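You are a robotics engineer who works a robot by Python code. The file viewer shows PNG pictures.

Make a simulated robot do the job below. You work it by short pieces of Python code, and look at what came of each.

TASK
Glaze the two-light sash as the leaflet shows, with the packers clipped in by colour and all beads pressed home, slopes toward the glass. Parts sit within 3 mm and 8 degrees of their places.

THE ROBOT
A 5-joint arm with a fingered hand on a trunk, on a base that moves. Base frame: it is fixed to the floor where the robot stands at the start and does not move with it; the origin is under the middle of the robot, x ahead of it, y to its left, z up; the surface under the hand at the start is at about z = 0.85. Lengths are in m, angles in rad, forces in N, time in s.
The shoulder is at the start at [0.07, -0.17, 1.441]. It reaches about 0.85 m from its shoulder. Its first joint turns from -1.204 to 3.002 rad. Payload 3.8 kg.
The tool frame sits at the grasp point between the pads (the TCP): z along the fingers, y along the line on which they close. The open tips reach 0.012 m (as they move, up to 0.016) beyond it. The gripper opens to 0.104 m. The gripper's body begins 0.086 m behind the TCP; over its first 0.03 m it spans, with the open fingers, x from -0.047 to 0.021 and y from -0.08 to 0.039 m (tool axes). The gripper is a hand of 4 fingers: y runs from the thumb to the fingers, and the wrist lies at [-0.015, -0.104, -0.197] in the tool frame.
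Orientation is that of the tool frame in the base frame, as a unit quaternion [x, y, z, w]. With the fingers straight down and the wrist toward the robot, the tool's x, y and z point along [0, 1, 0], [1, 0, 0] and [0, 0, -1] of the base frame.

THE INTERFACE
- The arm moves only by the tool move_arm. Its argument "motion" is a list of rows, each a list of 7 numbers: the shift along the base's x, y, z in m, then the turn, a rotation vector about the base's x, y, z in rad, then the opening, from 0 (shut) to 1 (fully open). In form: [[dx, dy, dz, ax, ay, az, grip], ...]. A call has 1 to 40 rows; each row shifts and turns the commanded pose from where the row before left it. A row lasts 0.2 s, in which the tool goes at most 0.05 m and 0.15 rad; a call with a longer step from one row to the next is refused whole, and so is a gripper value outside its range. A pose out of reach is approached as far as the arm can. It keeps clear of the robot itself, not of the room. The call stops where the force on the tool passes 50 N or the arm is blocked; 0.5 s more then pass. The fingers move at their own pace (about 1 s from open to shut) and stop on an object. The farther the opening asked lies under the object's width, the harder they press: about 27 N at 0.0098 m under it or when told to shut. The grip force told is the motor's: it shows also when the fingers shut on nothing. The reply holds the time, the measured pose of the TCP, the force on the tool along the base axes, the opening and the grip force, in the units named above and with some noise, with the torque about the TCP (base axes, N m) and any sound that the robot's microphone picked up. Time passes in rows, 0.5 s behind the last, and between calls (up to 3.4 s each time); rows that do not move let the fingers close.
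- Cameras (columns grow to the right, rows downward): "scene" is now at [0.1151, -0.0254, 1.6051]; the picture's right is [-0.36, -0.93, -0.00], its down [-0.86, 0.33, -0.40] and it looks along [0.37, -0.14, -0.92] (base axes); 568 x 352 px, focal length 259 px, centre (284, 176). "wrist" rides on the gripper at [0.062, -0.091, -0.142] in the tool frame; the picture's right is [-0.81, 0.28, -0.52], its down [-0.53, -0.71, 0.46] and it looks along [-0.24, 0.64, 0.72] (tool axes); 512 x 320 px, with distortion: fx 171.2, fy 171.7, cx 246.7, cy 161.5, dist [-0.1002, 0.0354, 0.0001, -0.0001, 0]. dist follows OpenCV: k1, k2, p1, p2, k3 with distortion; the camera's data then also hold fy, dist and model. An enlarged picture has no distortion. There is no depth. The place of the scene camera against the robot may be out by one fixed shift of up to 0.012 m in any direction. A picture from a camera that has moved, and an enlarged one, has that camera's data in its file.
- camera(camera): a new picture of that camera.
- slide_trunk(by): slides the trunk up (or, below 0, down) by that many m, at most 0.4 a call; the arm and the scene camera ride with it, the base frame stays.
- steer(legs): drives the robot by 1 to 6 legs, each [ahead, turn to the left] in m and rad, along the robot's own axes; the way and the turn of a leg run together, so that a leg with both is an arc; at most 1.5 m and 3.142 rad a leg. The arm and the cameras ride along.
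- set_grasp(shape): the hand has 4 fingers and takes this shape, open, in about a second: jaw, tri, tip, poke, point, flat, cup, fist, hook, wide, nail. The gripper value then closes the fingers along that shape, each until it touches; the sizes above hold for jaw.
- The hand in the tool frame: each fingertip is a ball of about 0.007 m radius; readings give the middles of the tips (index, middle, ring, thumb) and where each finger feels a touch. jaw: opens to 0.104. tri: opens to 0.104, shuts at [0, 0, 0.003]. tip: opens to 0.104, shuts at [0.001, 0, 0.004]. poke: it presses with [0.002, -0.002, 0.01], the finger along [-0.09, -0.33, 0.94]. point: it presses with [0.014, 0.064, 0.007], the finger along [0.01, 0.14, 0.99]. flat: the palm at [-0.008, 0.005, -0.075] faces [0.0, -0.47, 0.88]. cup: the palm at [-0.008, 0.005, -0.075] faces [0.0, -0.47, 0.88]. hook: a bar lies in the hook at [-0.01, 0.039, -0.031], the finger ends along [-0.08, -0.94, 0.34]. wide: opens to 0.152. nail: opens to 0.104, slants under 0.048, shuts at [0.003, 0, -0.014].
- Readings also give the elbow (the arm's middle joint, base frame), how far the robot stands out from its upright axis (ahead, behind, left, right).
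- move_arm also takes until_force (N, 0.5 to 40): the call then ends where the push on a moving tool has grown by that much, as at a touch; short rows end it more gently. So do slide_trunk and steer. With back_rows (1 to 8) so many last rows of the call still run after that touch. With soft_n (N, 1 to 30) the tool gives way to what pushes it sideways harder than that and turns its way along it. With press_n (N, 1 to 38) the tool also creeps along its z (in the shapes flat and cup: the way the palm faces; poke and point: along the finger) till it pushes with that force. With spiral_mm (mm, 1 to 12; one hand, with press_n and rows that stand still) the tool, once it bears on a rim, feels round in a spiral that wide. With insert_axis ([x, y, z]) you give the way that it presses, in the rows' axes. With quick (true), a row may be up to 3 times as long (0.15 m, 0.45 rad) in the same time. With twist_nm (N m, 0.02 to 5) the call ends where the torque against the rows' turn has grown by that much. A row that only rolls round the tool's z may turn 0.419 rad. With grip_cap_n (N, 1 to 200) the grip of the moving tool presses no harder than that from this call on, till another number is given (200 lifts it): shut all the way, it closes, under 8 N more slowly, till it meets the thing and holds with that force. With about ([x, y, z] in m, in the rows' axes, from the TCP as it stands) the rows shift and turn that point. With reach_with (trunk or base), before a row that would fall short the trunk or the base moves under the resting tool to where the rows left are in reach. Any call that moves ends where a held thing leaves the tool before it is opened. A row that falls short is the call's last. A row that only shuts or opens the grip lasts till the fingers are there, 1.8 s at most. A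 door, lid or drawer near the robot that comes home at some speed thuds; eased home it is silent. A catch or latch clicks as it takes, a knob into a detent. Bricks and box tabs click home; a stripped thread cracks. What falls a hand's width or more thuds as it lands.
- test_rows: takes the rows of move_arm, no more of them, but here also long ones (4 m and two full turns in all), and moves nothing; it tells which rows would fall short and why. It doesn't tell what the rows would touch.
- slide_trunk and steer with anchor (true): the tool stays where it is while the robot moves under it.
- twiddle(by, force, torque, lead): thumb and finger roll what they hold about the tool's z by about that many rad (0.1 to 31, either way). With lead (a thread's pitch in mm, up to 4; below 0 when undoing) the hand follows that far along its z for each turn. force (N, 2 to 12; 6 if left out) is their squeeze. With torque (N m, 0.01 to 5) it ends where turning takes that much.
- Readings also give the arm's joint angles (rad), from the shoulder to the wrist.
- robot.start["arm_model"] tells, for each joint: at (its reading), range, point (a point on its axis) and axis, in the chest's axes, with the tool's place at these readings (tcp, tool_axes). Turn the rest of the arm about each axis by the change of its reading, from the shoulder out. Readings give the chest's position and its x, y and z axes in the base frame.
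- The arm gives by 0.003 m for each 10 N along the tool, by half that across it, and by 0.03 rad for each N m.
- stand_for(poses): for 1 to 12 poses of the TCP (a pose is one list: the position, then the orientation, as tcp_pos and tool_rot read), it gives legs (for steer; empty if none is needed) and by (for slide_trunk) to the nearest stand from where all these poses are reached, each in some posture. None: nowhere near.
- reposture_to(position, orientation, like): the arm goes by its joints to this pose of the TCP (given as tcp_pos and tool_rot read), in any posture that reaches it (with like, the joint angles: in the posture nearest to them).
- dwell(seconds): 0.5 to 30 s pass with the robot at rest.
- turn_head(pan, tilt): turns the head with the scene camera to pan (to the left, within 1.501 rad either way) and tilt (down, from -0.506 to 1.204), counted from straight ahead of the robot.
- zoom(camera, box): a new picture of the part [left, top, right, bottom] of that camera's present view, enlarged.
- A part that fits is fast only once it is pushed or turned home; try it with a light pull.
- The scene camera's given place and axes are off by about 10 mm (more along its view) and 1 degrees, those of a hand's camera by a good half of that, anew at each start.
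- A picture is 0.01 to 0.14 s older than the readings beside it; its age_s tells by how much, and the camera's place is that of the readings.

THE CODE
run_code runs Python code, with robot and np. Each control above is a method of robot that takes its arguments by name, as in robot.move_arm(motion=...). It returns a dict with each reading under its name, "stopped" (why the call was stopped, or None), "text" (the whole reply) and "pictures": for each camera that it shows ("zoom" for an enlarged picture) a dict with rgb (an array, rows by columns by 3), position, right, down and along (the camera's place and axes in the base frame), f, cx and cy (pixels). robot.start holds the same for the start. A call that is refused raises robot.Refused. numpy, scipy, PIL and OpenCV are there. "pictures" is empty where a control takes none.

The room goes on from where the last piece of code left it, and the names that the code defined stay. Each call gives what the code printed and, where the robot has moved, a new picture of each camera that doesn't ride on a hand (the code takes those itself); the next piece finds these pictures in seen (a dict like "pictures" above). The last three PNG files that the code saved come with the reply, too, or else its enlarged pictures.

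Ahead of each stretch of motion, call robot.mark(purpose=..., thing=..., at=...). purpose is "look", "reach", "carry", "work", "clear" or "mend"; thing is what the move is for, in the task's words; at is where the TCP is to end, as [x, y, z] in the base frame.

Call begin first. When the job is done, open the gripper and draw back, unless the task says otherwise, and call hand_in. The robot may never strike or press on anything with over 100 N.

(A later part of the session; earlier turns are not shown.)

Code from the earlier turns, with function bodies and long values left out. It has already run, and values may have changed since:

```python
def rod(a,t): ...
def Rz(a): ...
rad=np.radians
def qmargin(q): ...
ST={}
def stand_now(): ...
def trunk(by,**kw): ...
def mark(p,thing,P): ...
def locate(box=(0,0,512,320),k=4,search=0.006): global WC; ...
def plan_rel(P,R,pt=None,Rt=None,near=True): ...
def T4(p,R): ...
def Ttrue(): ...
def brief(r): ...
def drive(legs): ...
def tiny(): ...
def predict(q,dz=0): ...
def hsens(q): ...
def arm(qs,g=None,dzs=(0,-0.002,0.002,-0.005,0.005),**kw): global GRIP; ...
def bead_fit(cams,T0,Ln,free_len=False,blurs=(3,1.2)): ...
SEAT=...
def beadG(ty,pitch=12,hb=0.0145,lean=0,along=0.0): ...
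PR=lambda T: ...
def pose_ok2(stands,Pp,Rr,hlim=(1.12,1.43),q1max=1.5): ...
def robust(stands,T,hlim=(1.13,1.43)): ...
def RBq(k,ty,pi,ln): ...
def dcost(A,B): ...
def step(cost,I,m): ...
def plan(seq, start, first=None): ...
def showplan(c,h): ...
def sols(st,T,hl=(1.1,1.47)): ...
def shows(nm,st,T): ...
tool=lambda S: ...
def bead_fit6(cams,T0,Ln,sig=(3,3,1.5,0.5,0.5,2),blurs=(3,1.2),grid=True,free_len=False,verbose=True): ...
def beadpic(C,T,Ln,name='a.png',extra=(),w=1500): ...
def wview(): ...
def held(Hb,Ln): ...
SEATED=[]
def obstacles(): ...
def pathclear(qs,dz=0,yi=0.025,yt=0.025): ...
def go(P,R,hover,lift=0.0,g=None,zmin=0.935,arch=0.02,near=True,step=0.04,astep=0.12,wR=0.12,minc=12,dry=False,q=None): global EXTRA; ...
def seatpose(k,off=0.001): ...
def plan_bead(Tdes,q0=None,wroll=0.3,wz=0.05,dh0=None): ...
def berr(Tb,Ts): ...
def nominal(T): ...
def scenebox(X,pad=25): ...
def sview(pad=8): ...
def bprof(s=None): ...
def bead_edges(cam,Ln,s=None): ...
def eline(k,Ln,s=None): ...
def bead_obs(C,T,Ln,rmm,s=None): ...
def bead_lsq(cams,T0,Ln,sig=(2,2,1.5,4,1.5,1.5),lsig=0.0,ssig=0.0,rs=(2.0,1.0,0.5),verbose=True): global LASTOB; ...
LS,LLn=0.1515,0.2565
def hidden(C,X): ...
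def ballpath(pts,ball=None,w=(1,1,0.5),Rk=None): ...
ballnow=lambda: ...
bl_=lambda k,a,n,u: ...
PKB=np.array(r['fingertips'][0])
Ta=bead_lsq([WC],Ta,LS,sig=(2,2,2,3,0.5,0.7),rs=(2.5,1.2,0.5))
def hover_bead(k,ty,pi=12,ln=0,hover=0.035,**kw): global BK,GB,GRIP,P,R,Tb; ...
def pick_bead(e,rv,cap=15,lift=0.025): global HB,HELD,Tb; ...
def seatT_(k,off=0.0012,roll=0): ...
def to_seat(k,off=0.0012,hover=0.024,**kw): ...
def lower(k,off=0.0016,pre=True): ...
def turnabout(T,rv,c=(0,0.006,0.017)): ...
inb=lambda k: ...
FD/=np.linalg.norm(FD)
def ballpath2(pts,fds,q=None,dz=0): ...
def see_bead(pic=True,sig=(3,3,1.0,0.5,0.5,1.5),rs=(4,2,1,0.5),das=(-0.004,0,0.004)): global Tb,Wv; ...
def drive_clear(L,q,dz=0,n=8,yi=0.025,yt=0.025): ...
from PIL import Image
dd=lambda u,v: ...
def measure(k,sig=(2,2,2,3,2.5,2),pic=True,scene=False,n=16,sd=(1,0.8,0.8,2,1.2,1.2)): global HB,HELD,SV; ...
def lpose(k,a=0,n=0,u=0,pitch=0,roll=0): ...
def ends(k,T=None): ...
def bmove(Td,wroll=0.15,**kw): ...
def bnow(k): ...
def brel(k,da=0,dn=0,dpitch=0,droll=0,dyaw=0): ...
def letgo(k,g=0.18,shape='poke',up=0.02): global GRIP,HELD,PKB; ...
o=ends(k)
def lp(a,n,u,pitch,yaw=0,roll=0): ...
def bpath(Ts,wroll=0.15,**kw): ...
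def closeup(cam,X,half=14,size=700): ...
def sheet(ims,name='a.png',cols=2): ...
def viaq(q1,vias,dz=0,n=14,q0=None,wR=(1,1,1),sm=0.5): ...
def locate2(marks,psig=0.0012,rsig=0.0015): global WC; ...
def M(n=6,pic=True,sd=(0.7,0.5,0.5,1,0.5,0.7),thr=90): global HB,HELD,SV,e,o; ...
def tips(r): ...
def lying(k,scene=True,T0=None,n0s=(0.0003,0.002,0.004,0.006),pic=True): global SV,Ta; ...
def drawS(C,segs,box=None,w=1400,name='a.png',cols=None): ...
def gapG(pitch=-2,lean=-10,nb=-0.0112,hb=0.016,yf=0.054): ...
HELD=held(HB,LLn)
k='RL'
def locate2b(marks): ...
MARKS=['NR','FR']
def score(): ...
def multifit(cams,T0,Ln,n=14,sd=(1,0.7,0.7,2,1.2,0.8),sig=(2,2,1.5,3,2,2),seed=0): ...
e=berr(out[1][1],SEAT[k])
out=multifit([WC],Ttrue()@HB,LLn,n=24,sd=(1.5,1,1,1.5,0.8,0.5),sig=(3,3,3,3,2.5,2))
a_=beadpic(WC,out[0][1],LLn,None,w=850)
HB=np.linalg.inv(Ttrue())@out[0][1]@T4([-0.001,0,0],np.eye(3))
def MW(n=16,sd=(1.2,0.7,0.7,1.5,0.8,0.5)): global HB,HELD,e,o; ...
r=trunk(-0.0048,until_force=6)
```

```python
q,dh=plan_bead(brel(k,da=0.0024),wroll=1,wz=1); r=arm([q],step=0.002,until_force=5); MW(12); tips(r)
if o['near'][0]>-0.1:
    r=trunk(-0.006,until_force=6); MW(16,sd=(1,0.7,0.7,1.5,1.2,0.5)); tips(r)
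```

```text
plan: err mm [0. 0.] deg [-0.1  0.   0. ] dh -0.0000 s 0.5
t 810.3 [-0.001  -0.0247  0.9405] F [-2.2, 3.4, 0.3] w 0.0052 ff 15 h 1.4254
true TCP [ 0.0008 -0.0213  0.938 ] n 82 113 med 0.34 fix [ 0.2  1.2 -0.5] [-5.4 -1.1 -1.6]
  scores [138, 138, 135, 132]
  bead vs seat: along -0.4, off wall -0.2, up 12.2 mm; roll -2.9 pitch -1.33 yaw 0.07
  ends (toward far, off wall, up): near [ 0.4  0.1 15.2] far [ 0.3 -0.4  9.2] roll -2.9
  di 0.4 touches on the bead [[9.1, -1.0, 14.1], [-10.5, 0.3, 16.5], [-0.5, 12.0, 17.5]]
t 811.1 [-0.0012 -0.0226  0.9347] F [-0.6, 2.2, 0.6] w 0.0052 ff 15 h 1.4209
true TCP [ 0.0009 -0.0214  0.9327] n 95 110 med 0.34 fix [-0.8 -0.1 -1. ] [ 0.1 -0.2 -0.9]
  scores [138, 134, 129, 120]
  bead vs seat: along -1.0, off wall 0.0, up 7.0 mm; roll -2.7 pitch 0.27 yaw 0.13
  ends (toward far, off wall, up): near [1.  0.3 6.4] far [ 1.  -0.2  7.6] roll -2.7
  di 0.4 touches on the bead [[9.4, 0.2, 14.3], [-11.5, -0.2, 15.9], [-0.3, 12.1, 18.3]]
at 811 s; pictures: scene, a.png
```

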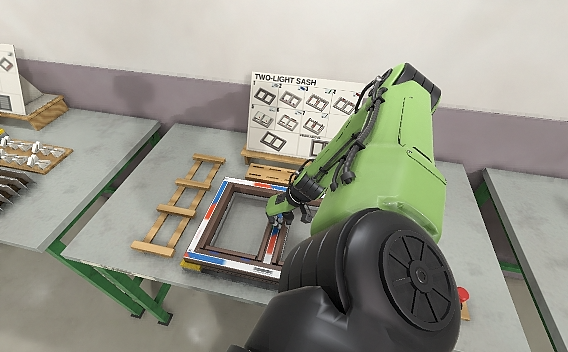

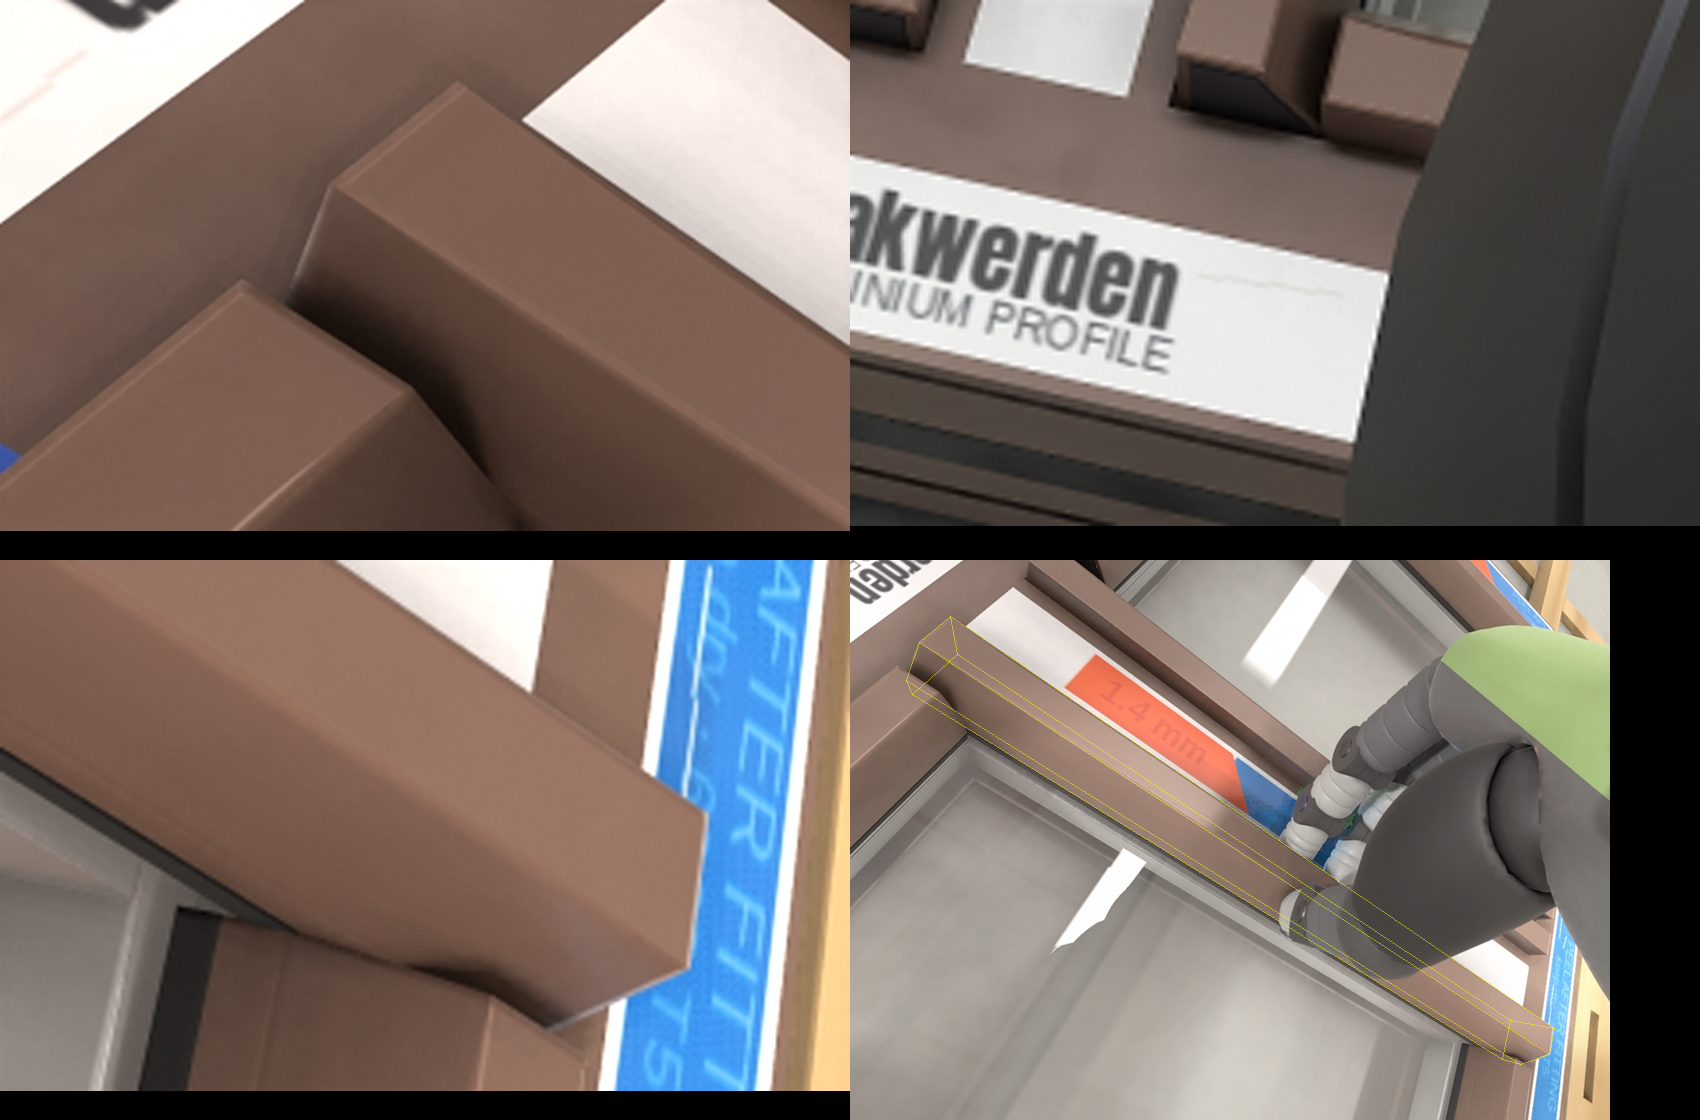

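```python
e=letgo(k,up=0.022)
R=rod(SEAT[k][:3,0],rad(-12))@ST['Rt']; print(np.round(SEAT[k][:3,:3].T@R@FD,2)); P=bl_(k,0,0.0072,0.039)-R@PKB
q,dh=plan_rel(P,R); print(np.round(q,2),dh,qmargin(q))
```

```text
t 812.4 [ 0.0008 -0.024   0.9324] F [-0.8, -0.2, 1.0] w 0.0200 ff 0 h 1.4200
  tips [0.0089, 0.0171, 0.0035] [-0.0008, -0.0179, 0.0027]
t 813.4 [ 0.0014 -0.0238  0.9549] F [-1.2, 0.1, -0.4] w 0.0187 ff 0 h 1.4419
t 815.0 [ 0.0012 -0.0239  0.9549] F [1.0, -0.4, -0.2] w 0.0000 ff 0 h 1.4419
true TCP [ 0.0018 -0.023   0.954 ] n 119 118 med 0.28 fix [ 0.4  1.4 -1.7] [-0.5 -0.7 -1. ]
scene fix n 156 med 0.04, fix mm [ 0.6  1.3 -0.4] mrad [ 0.6 -0.3 -0.3] sd [1.1 1.5 1.4]
  scores [85, 78, 99, 115]
  bead vs seat: along -0.2, off wall 1.6, up -0.8 mm; roll 6.3 pitch -0.16 yaw 0.07
  ends (toward far, off wall, up): near [ 0.2  1.7 -0.5] far [ 0.2  1.4 -1.2] roll 6.3
[ 0.   7.1 45.5] [-0.18  0.48 -0.86]
[-0.18  0.3  -0.94]
[-0.91  1.27  1.65  0.    1.01] 0.01221777363216403 0.23995472830561249
at 815 s; pictures: scene, a.png
```

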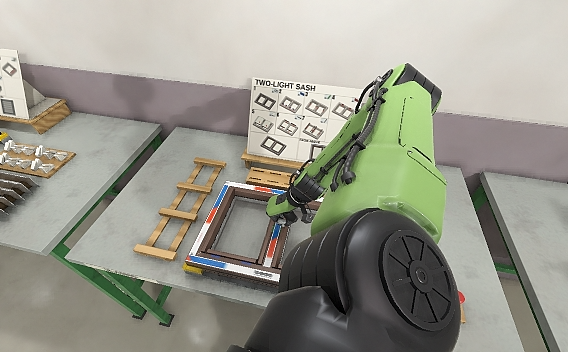

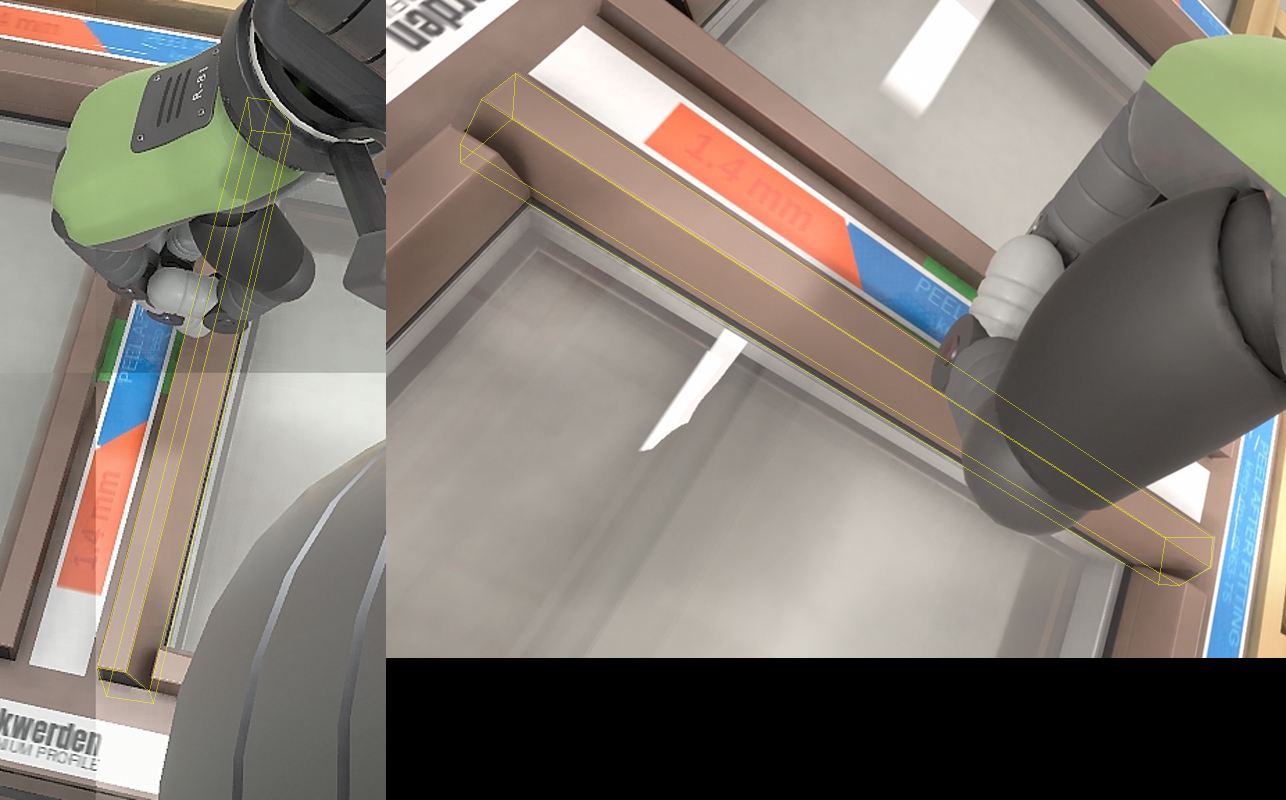

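```python
R=rod(SEAT[k][:3,0],rad(-6))@ST['Rt']; P=bl_(k,0,0.0072,0.037)-R@PKB
qs=ballpath([bl_(k,0,0.0072,0.037)],Rk=R); print(np.round(SEAT[k][:3,:3].T@predict(qs[-1])[1]@FD,2))
mark('work','long bead',P-[0,0,0.01]); r=arm(qs,step=0.012); locate2(MARKS); b=inb(k); print(b)
if 5<b[1]<9:
    r=trunk(-0.022,until_force=20); print(r.get('heard'),r.get('touch')); e=lying(k,n0s=(0,0.001)); ends(k,Ta); print(inb(k))
else: tiny()
```

```text
turn at the end [ 6.8 -0.4 -0.5] [-0.98  1.4   1.72 -0.09  1.13]
[-0.18  0.38 -0.91]
t 815.7 [ 0.0005 -0.026   0.9453] F [-0.3, 0.4, -0.3] w 0.0000 ff 0 h 1.4403
true TCP [ 0.0017 -0.0262  0.9449] n 94 115 med 0.36 fix [-0.1 -0.5 -0.3] [ 0.6 -0.9  0.6]
[ 0.1  9.8 36.6]
at 816 s; pictures: scene, a.png
```

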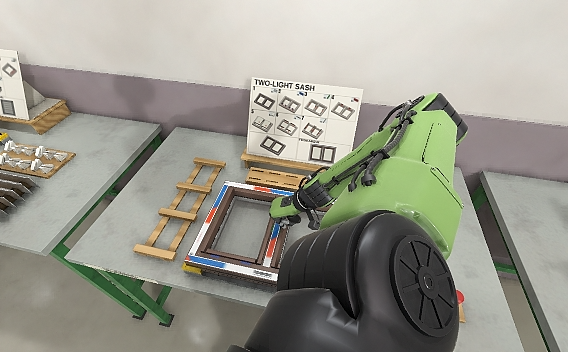

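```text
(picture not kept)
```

```python
r=arm(ballpath([bl_(k,0,0.0065,0.035)]),step=0.004); locate2(MARKS); b=inb(k); print(b)
if 4.5<b[1]<8.8:
    r=trunk(-0.021,until_force=20); print(r.get('heard'),r.get('touch')); e=lying(k,n0s=(0,0.001)); ends(k,Ta); print(inb(k))
else: tiny()
```

```text
turn at the end [ 1.5 -0.6 -1. ] [-0.95  1.36  1.72 -0.11  1.11]
t 816.4 [-0.0008 -0.0203  0.944 ] F [-0.1, -0.6, -0.6] w 0.0000 ff 0 h 1.4412
true TCP [ 0.0009 -0.0204  0.9435] n 92 112 med 0.36 fix [-0.2 -0.8 -1.3] [-0.2 -1.4 -1.1]
[ 0.8  3.8 35.1]
at 816 s; pictures: scene, a.png
```

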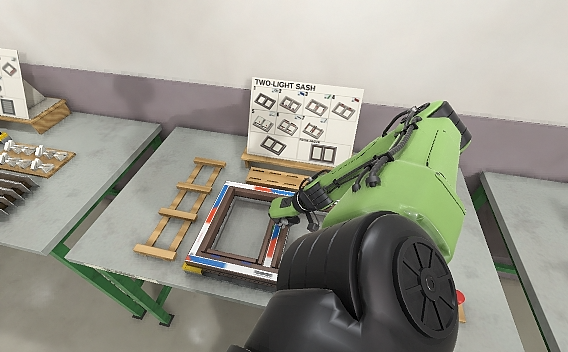

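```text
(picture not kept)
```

```python
r=arm(ballpath([bl_(k,0,0.0060,0.032)]),step=0.002); locate2(MARKS); b=inb(k); print(b)
if 3.5<b[1]<9:
    r=trunk(-0.019,until_force=20); print(r.get('heard'),r.get('touch')); e=lying(k,n0s=(0,0.001)); ends(k,Ta); print(inb(k))
else: tiny()
```

```text
turn at the end [ 0.6 -0.3 -0.4] [-0.94  1.33  1.71 -0.11  1.08]
t 817.5 [ 0.0021 -0.0228  0.941 ] F [0.3, 0.0, -0.5] w 0.0000 ff 0 h 1.4412
true TCP [ 0.0026 -0.0219  0.9406] n 80 106 med 0.36 fix [ 0.5  0.7 -0.4] [-0.  -0.6 -1.2]
[-0.9  5.3 32.2]
t 818.8 [ 0.0035 -0.0181  0.9389] F [0.5, -1.1, 6.3] w 0.0000 ff 0 h 1.4343 the force on the tool changed by as much as was asked; the c snap
snap [[0.0053, 0.0012, 0.0104], None, None, None]
true TCP [ 0.0037 -0.018   0.9374] n 80 90 med 0.33 fix [-1.6 -0.1 -1.1] [-0.1 -0.6 -1.5]
scene fix n 149 med 0.03, fix mm [ 0.4  1.  -0.1] mrad [ 0.8 -0.1 -0.4] sd [1.  1.6 1.4]
  scores [124, 122, 123, 123]
  bead vs seat: along -0.6, off wall 1.3, up 1.7 mm; roll 1.9 pitch -0.52 yaw 0.24
  ends (toward far, off wall, up): near [0.6 1.8 2.8] far [0.6 0.8 0.5] roll 1.9
[-2.   1.4 29. ]
at 819 s; pictures: scene, a.png
```

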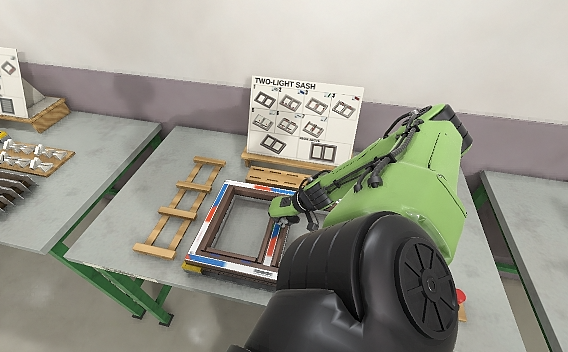

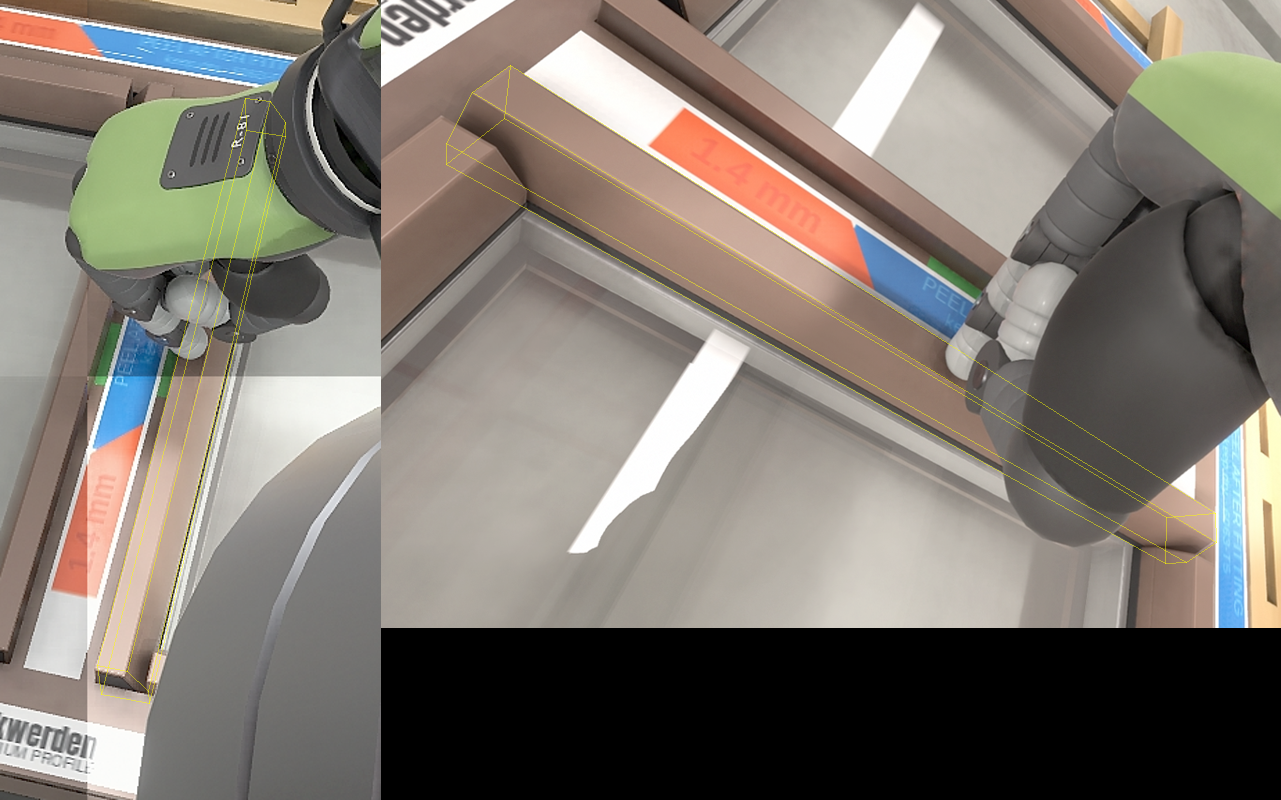

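```python
SEATED.append('RL'); mark('clear','long bead',ST['pt']+[0,0,0.048]); trunk(0.048)
locate((0,0,512,320)); W1=WC
def check(cams,j):
    Ln=LS if j[0] in 'NF' else LLn; out=[]
    for n0,u0 in ((0,0),(0.0007,0.0005),(0,0.0015)):
        T=bead_lsq(cams,SEAT[j]@T4([0,n0,u0],np.eye(3)),Ln,sig=(1.5,1.5,1.5,1.5,0.7,0.7),rs=(2,1,0.6,0.5),verbose=False); out.append((score(),T))
    s_,T=max(out,key=lambda o:o[0]); print(j,'%d'%s_,end=''); berr(T,SEAT[j]); return T
for j in ('RL','LR','NR','FR'): check([W1],j)
sheet([closeup('wrist',[-0.128,-0.01,0.922],24,850),closeup('wrist',[0.125,-0.02,0.922],16,850)])
```

```text
t 820.4 [ 0.0045 -0.0204  0.9839] F [0.8, 0.4, 0.3] w 0.0000 ff 0 h 1.4819
true TCP [ 0.0045 -0.019   0.9831] n 116 med 0.07, fix mm [ 0.2 -0.3 -0.2] mrad [ 0.6  0.3 -2.2] sd [0.2 0.2 0.2]
RL 112  bead vs seat: along 0.2, off wall 0.8, up 0.2 mm; roll 1.9 pitch 0.16 yaw -0.07
LR 75  bead vs seat: along 0.2, off wall -0.2, up 1.7 mm; roll 1.2 pitch 0.10 yaw 0.02
NR 87  bead vs seat: along -0.1, off wall 0.5, up 0.4 mm; roll 2.5 pitch -0.01 yaw -0.06
FR 58  bead vs seat: along -0.3, off wall 0.6, up 0.5 mm; roll 1.2 pitch -0.21 yaw 0.10
at 820 s; pictures: scene, a.png
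```

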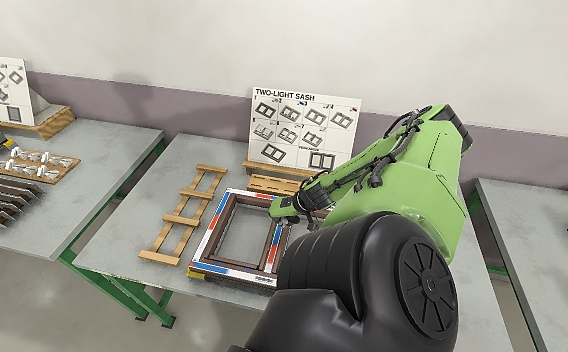

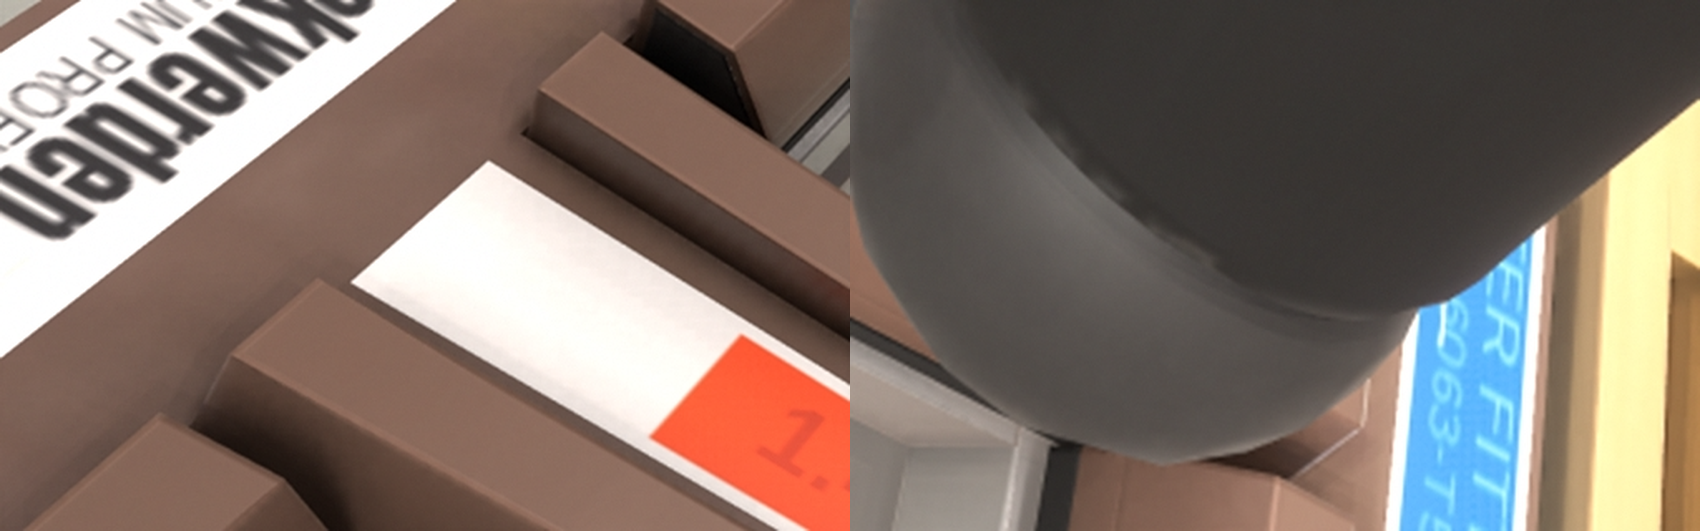

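```python
L=[(0,rad(-36))]; cl=drive_clear(L,ST['q'],0,yi=0.059,yt=0.06); print(cl); assert all(v[0]>25 for v in cl.values())
s=stand_now(); pe=Rz(rad(-36))@(ST['pt']-[s[0],s[1],0])+[s[0],s[1],0]; mark('clear','sash',pe)
brief(robot.set_grasp(shape='jaw')); GRIP=1.0; r=drive(L); print(r['gripper_width'],r['stopped'])
SV=sview(pad=10)
Image.fromarray(np.asarray(SV['rgb']).astype(np.uint8)).save('a.png'); print(np.asarray(SV['rgb']).shape)
WC2=None; locate((0,0,512,320)); WC2=WC
for j in SEAT: check([SV],j)
```

```text
{}
t 821.2 [ 0.0033 -0.0209  0.9835] F [0.3, 0.5, -0.3] w 0.0942 ff 0 h 1.4814
t 823.7 [-0.0073 -0.3713  0.9842] F [0.5, -0.7, 0.5] w 0.1012 ff 0 h 1.4814
  stand -0.534 -0.181 38.3
0.1012 None
scene fix n 305 med 0.04, fix mm [ 0.7  1.1 -1.1] mrad [ 0.6 -0.5 -0.7] sd [1.1 1.3 1.2]
(1056, 1704, 3)
true TCP [-0.0057 -0.3703  0.9833] n 135 med 0.04, fix mm [-0.5  1.8 -0.9] mrad [-0.7  0.9 -1. ] sd [0.5 0.4 0.5]
NL 59  bead vs seat: along 0.9, off wall -0.9, up 0.2 mm; roll -3.2 pitch 0.03 yaw -0.06
NR 65  bead vs seat: along 0.3, off wall -1.6, up 1.4 mm; roll -3.3 pitch 0.03 yaw -0.04
FL 78  bead vs seat: along -0.4, off wall 0.9, up 1.1 mm; roll 1.2 pitch 0.18 yaw -0.29
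FR 77  bead vs seat: along -0.6, off wall 1.2, up 1.1 mm; roll 1.1 pitch 0.05 yaw -0.05
LL 130  bead vs seat: along -0.5, off wall 0.5, up 0.2 mm; roll 1.9 pitch 0.20 yaw -0.14
LR 91  bead vs seat: along 0.5, off wall -0.7, up 0.1 mm; roll -1.8 pitch -0.18 yaw -0.06
RL 131  bead vs seat: along 0.6, off wall 0.9, up 0.8 mm; roll 1.6 pitch 0.28 yaw -0.11
RR 103  bead vs seat: along 0.2, off wall 0.1, up -0.2 mm; roll 1.1 pitch -0.18 yaw -0.01
at 824 s; pictures: scene, a.png
```

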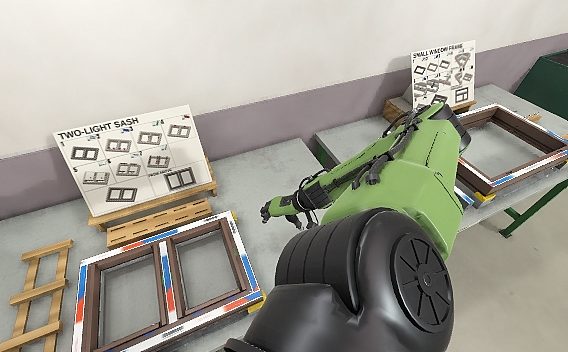

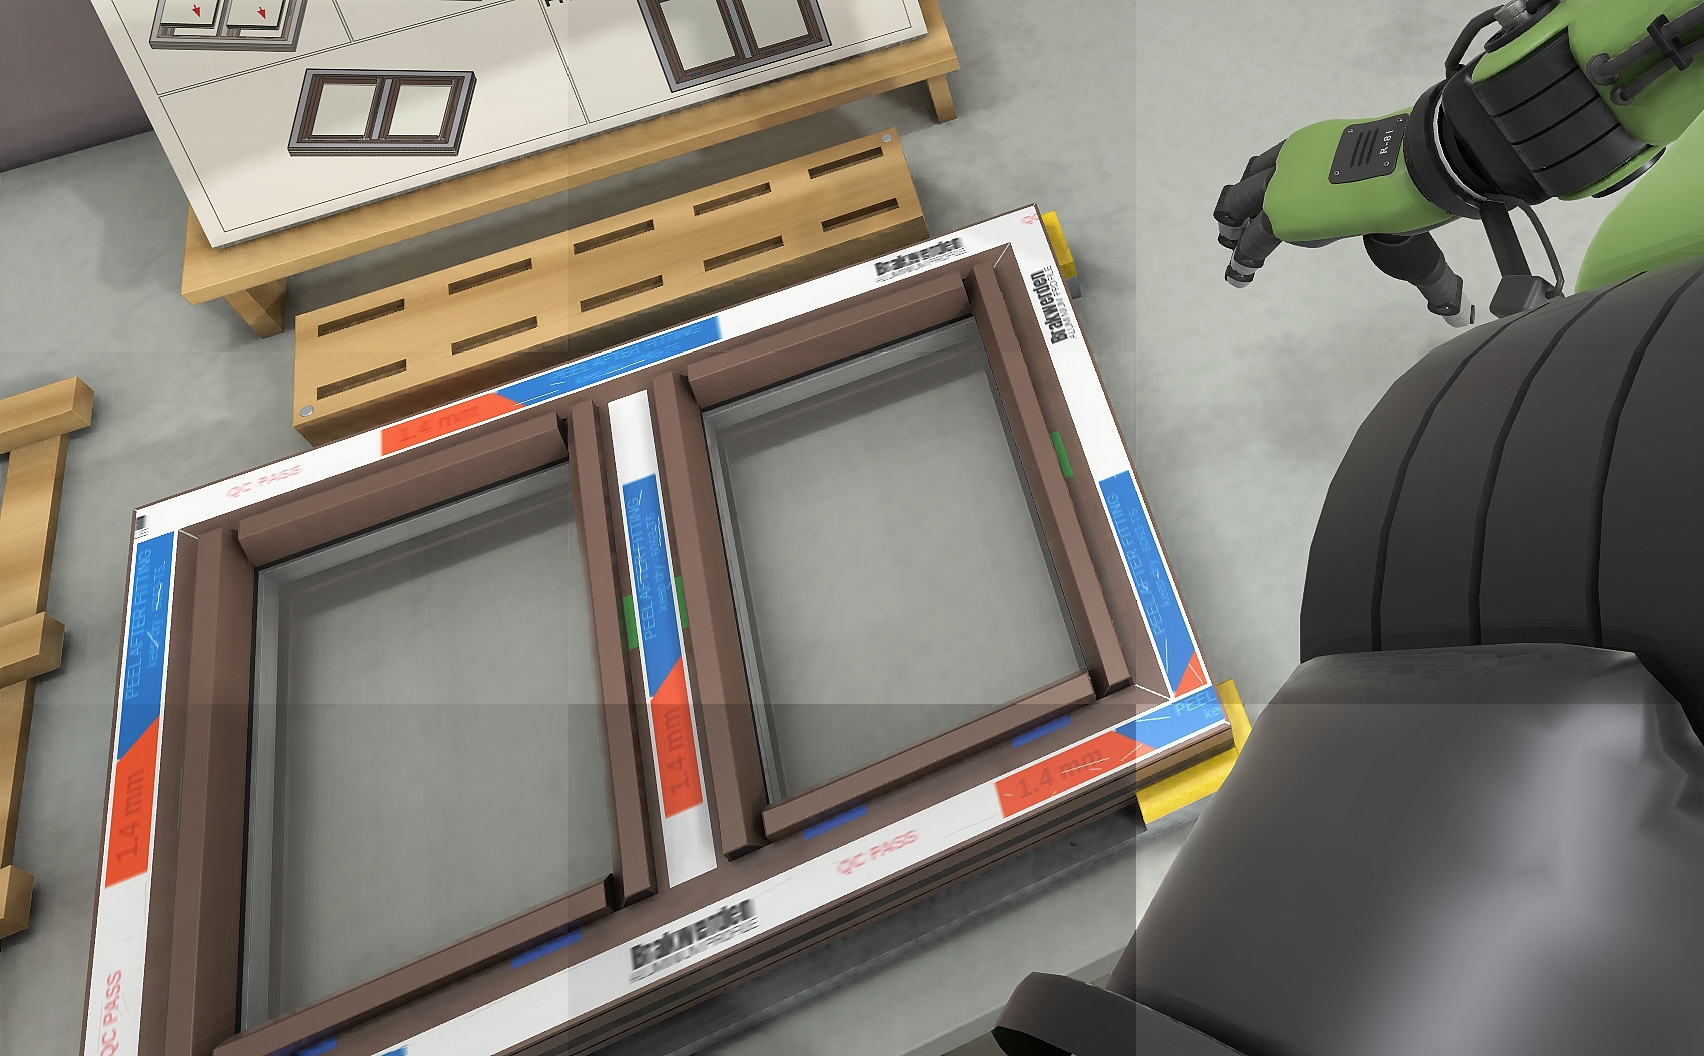

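Request:
hand_in()

```text
Handed in.
```

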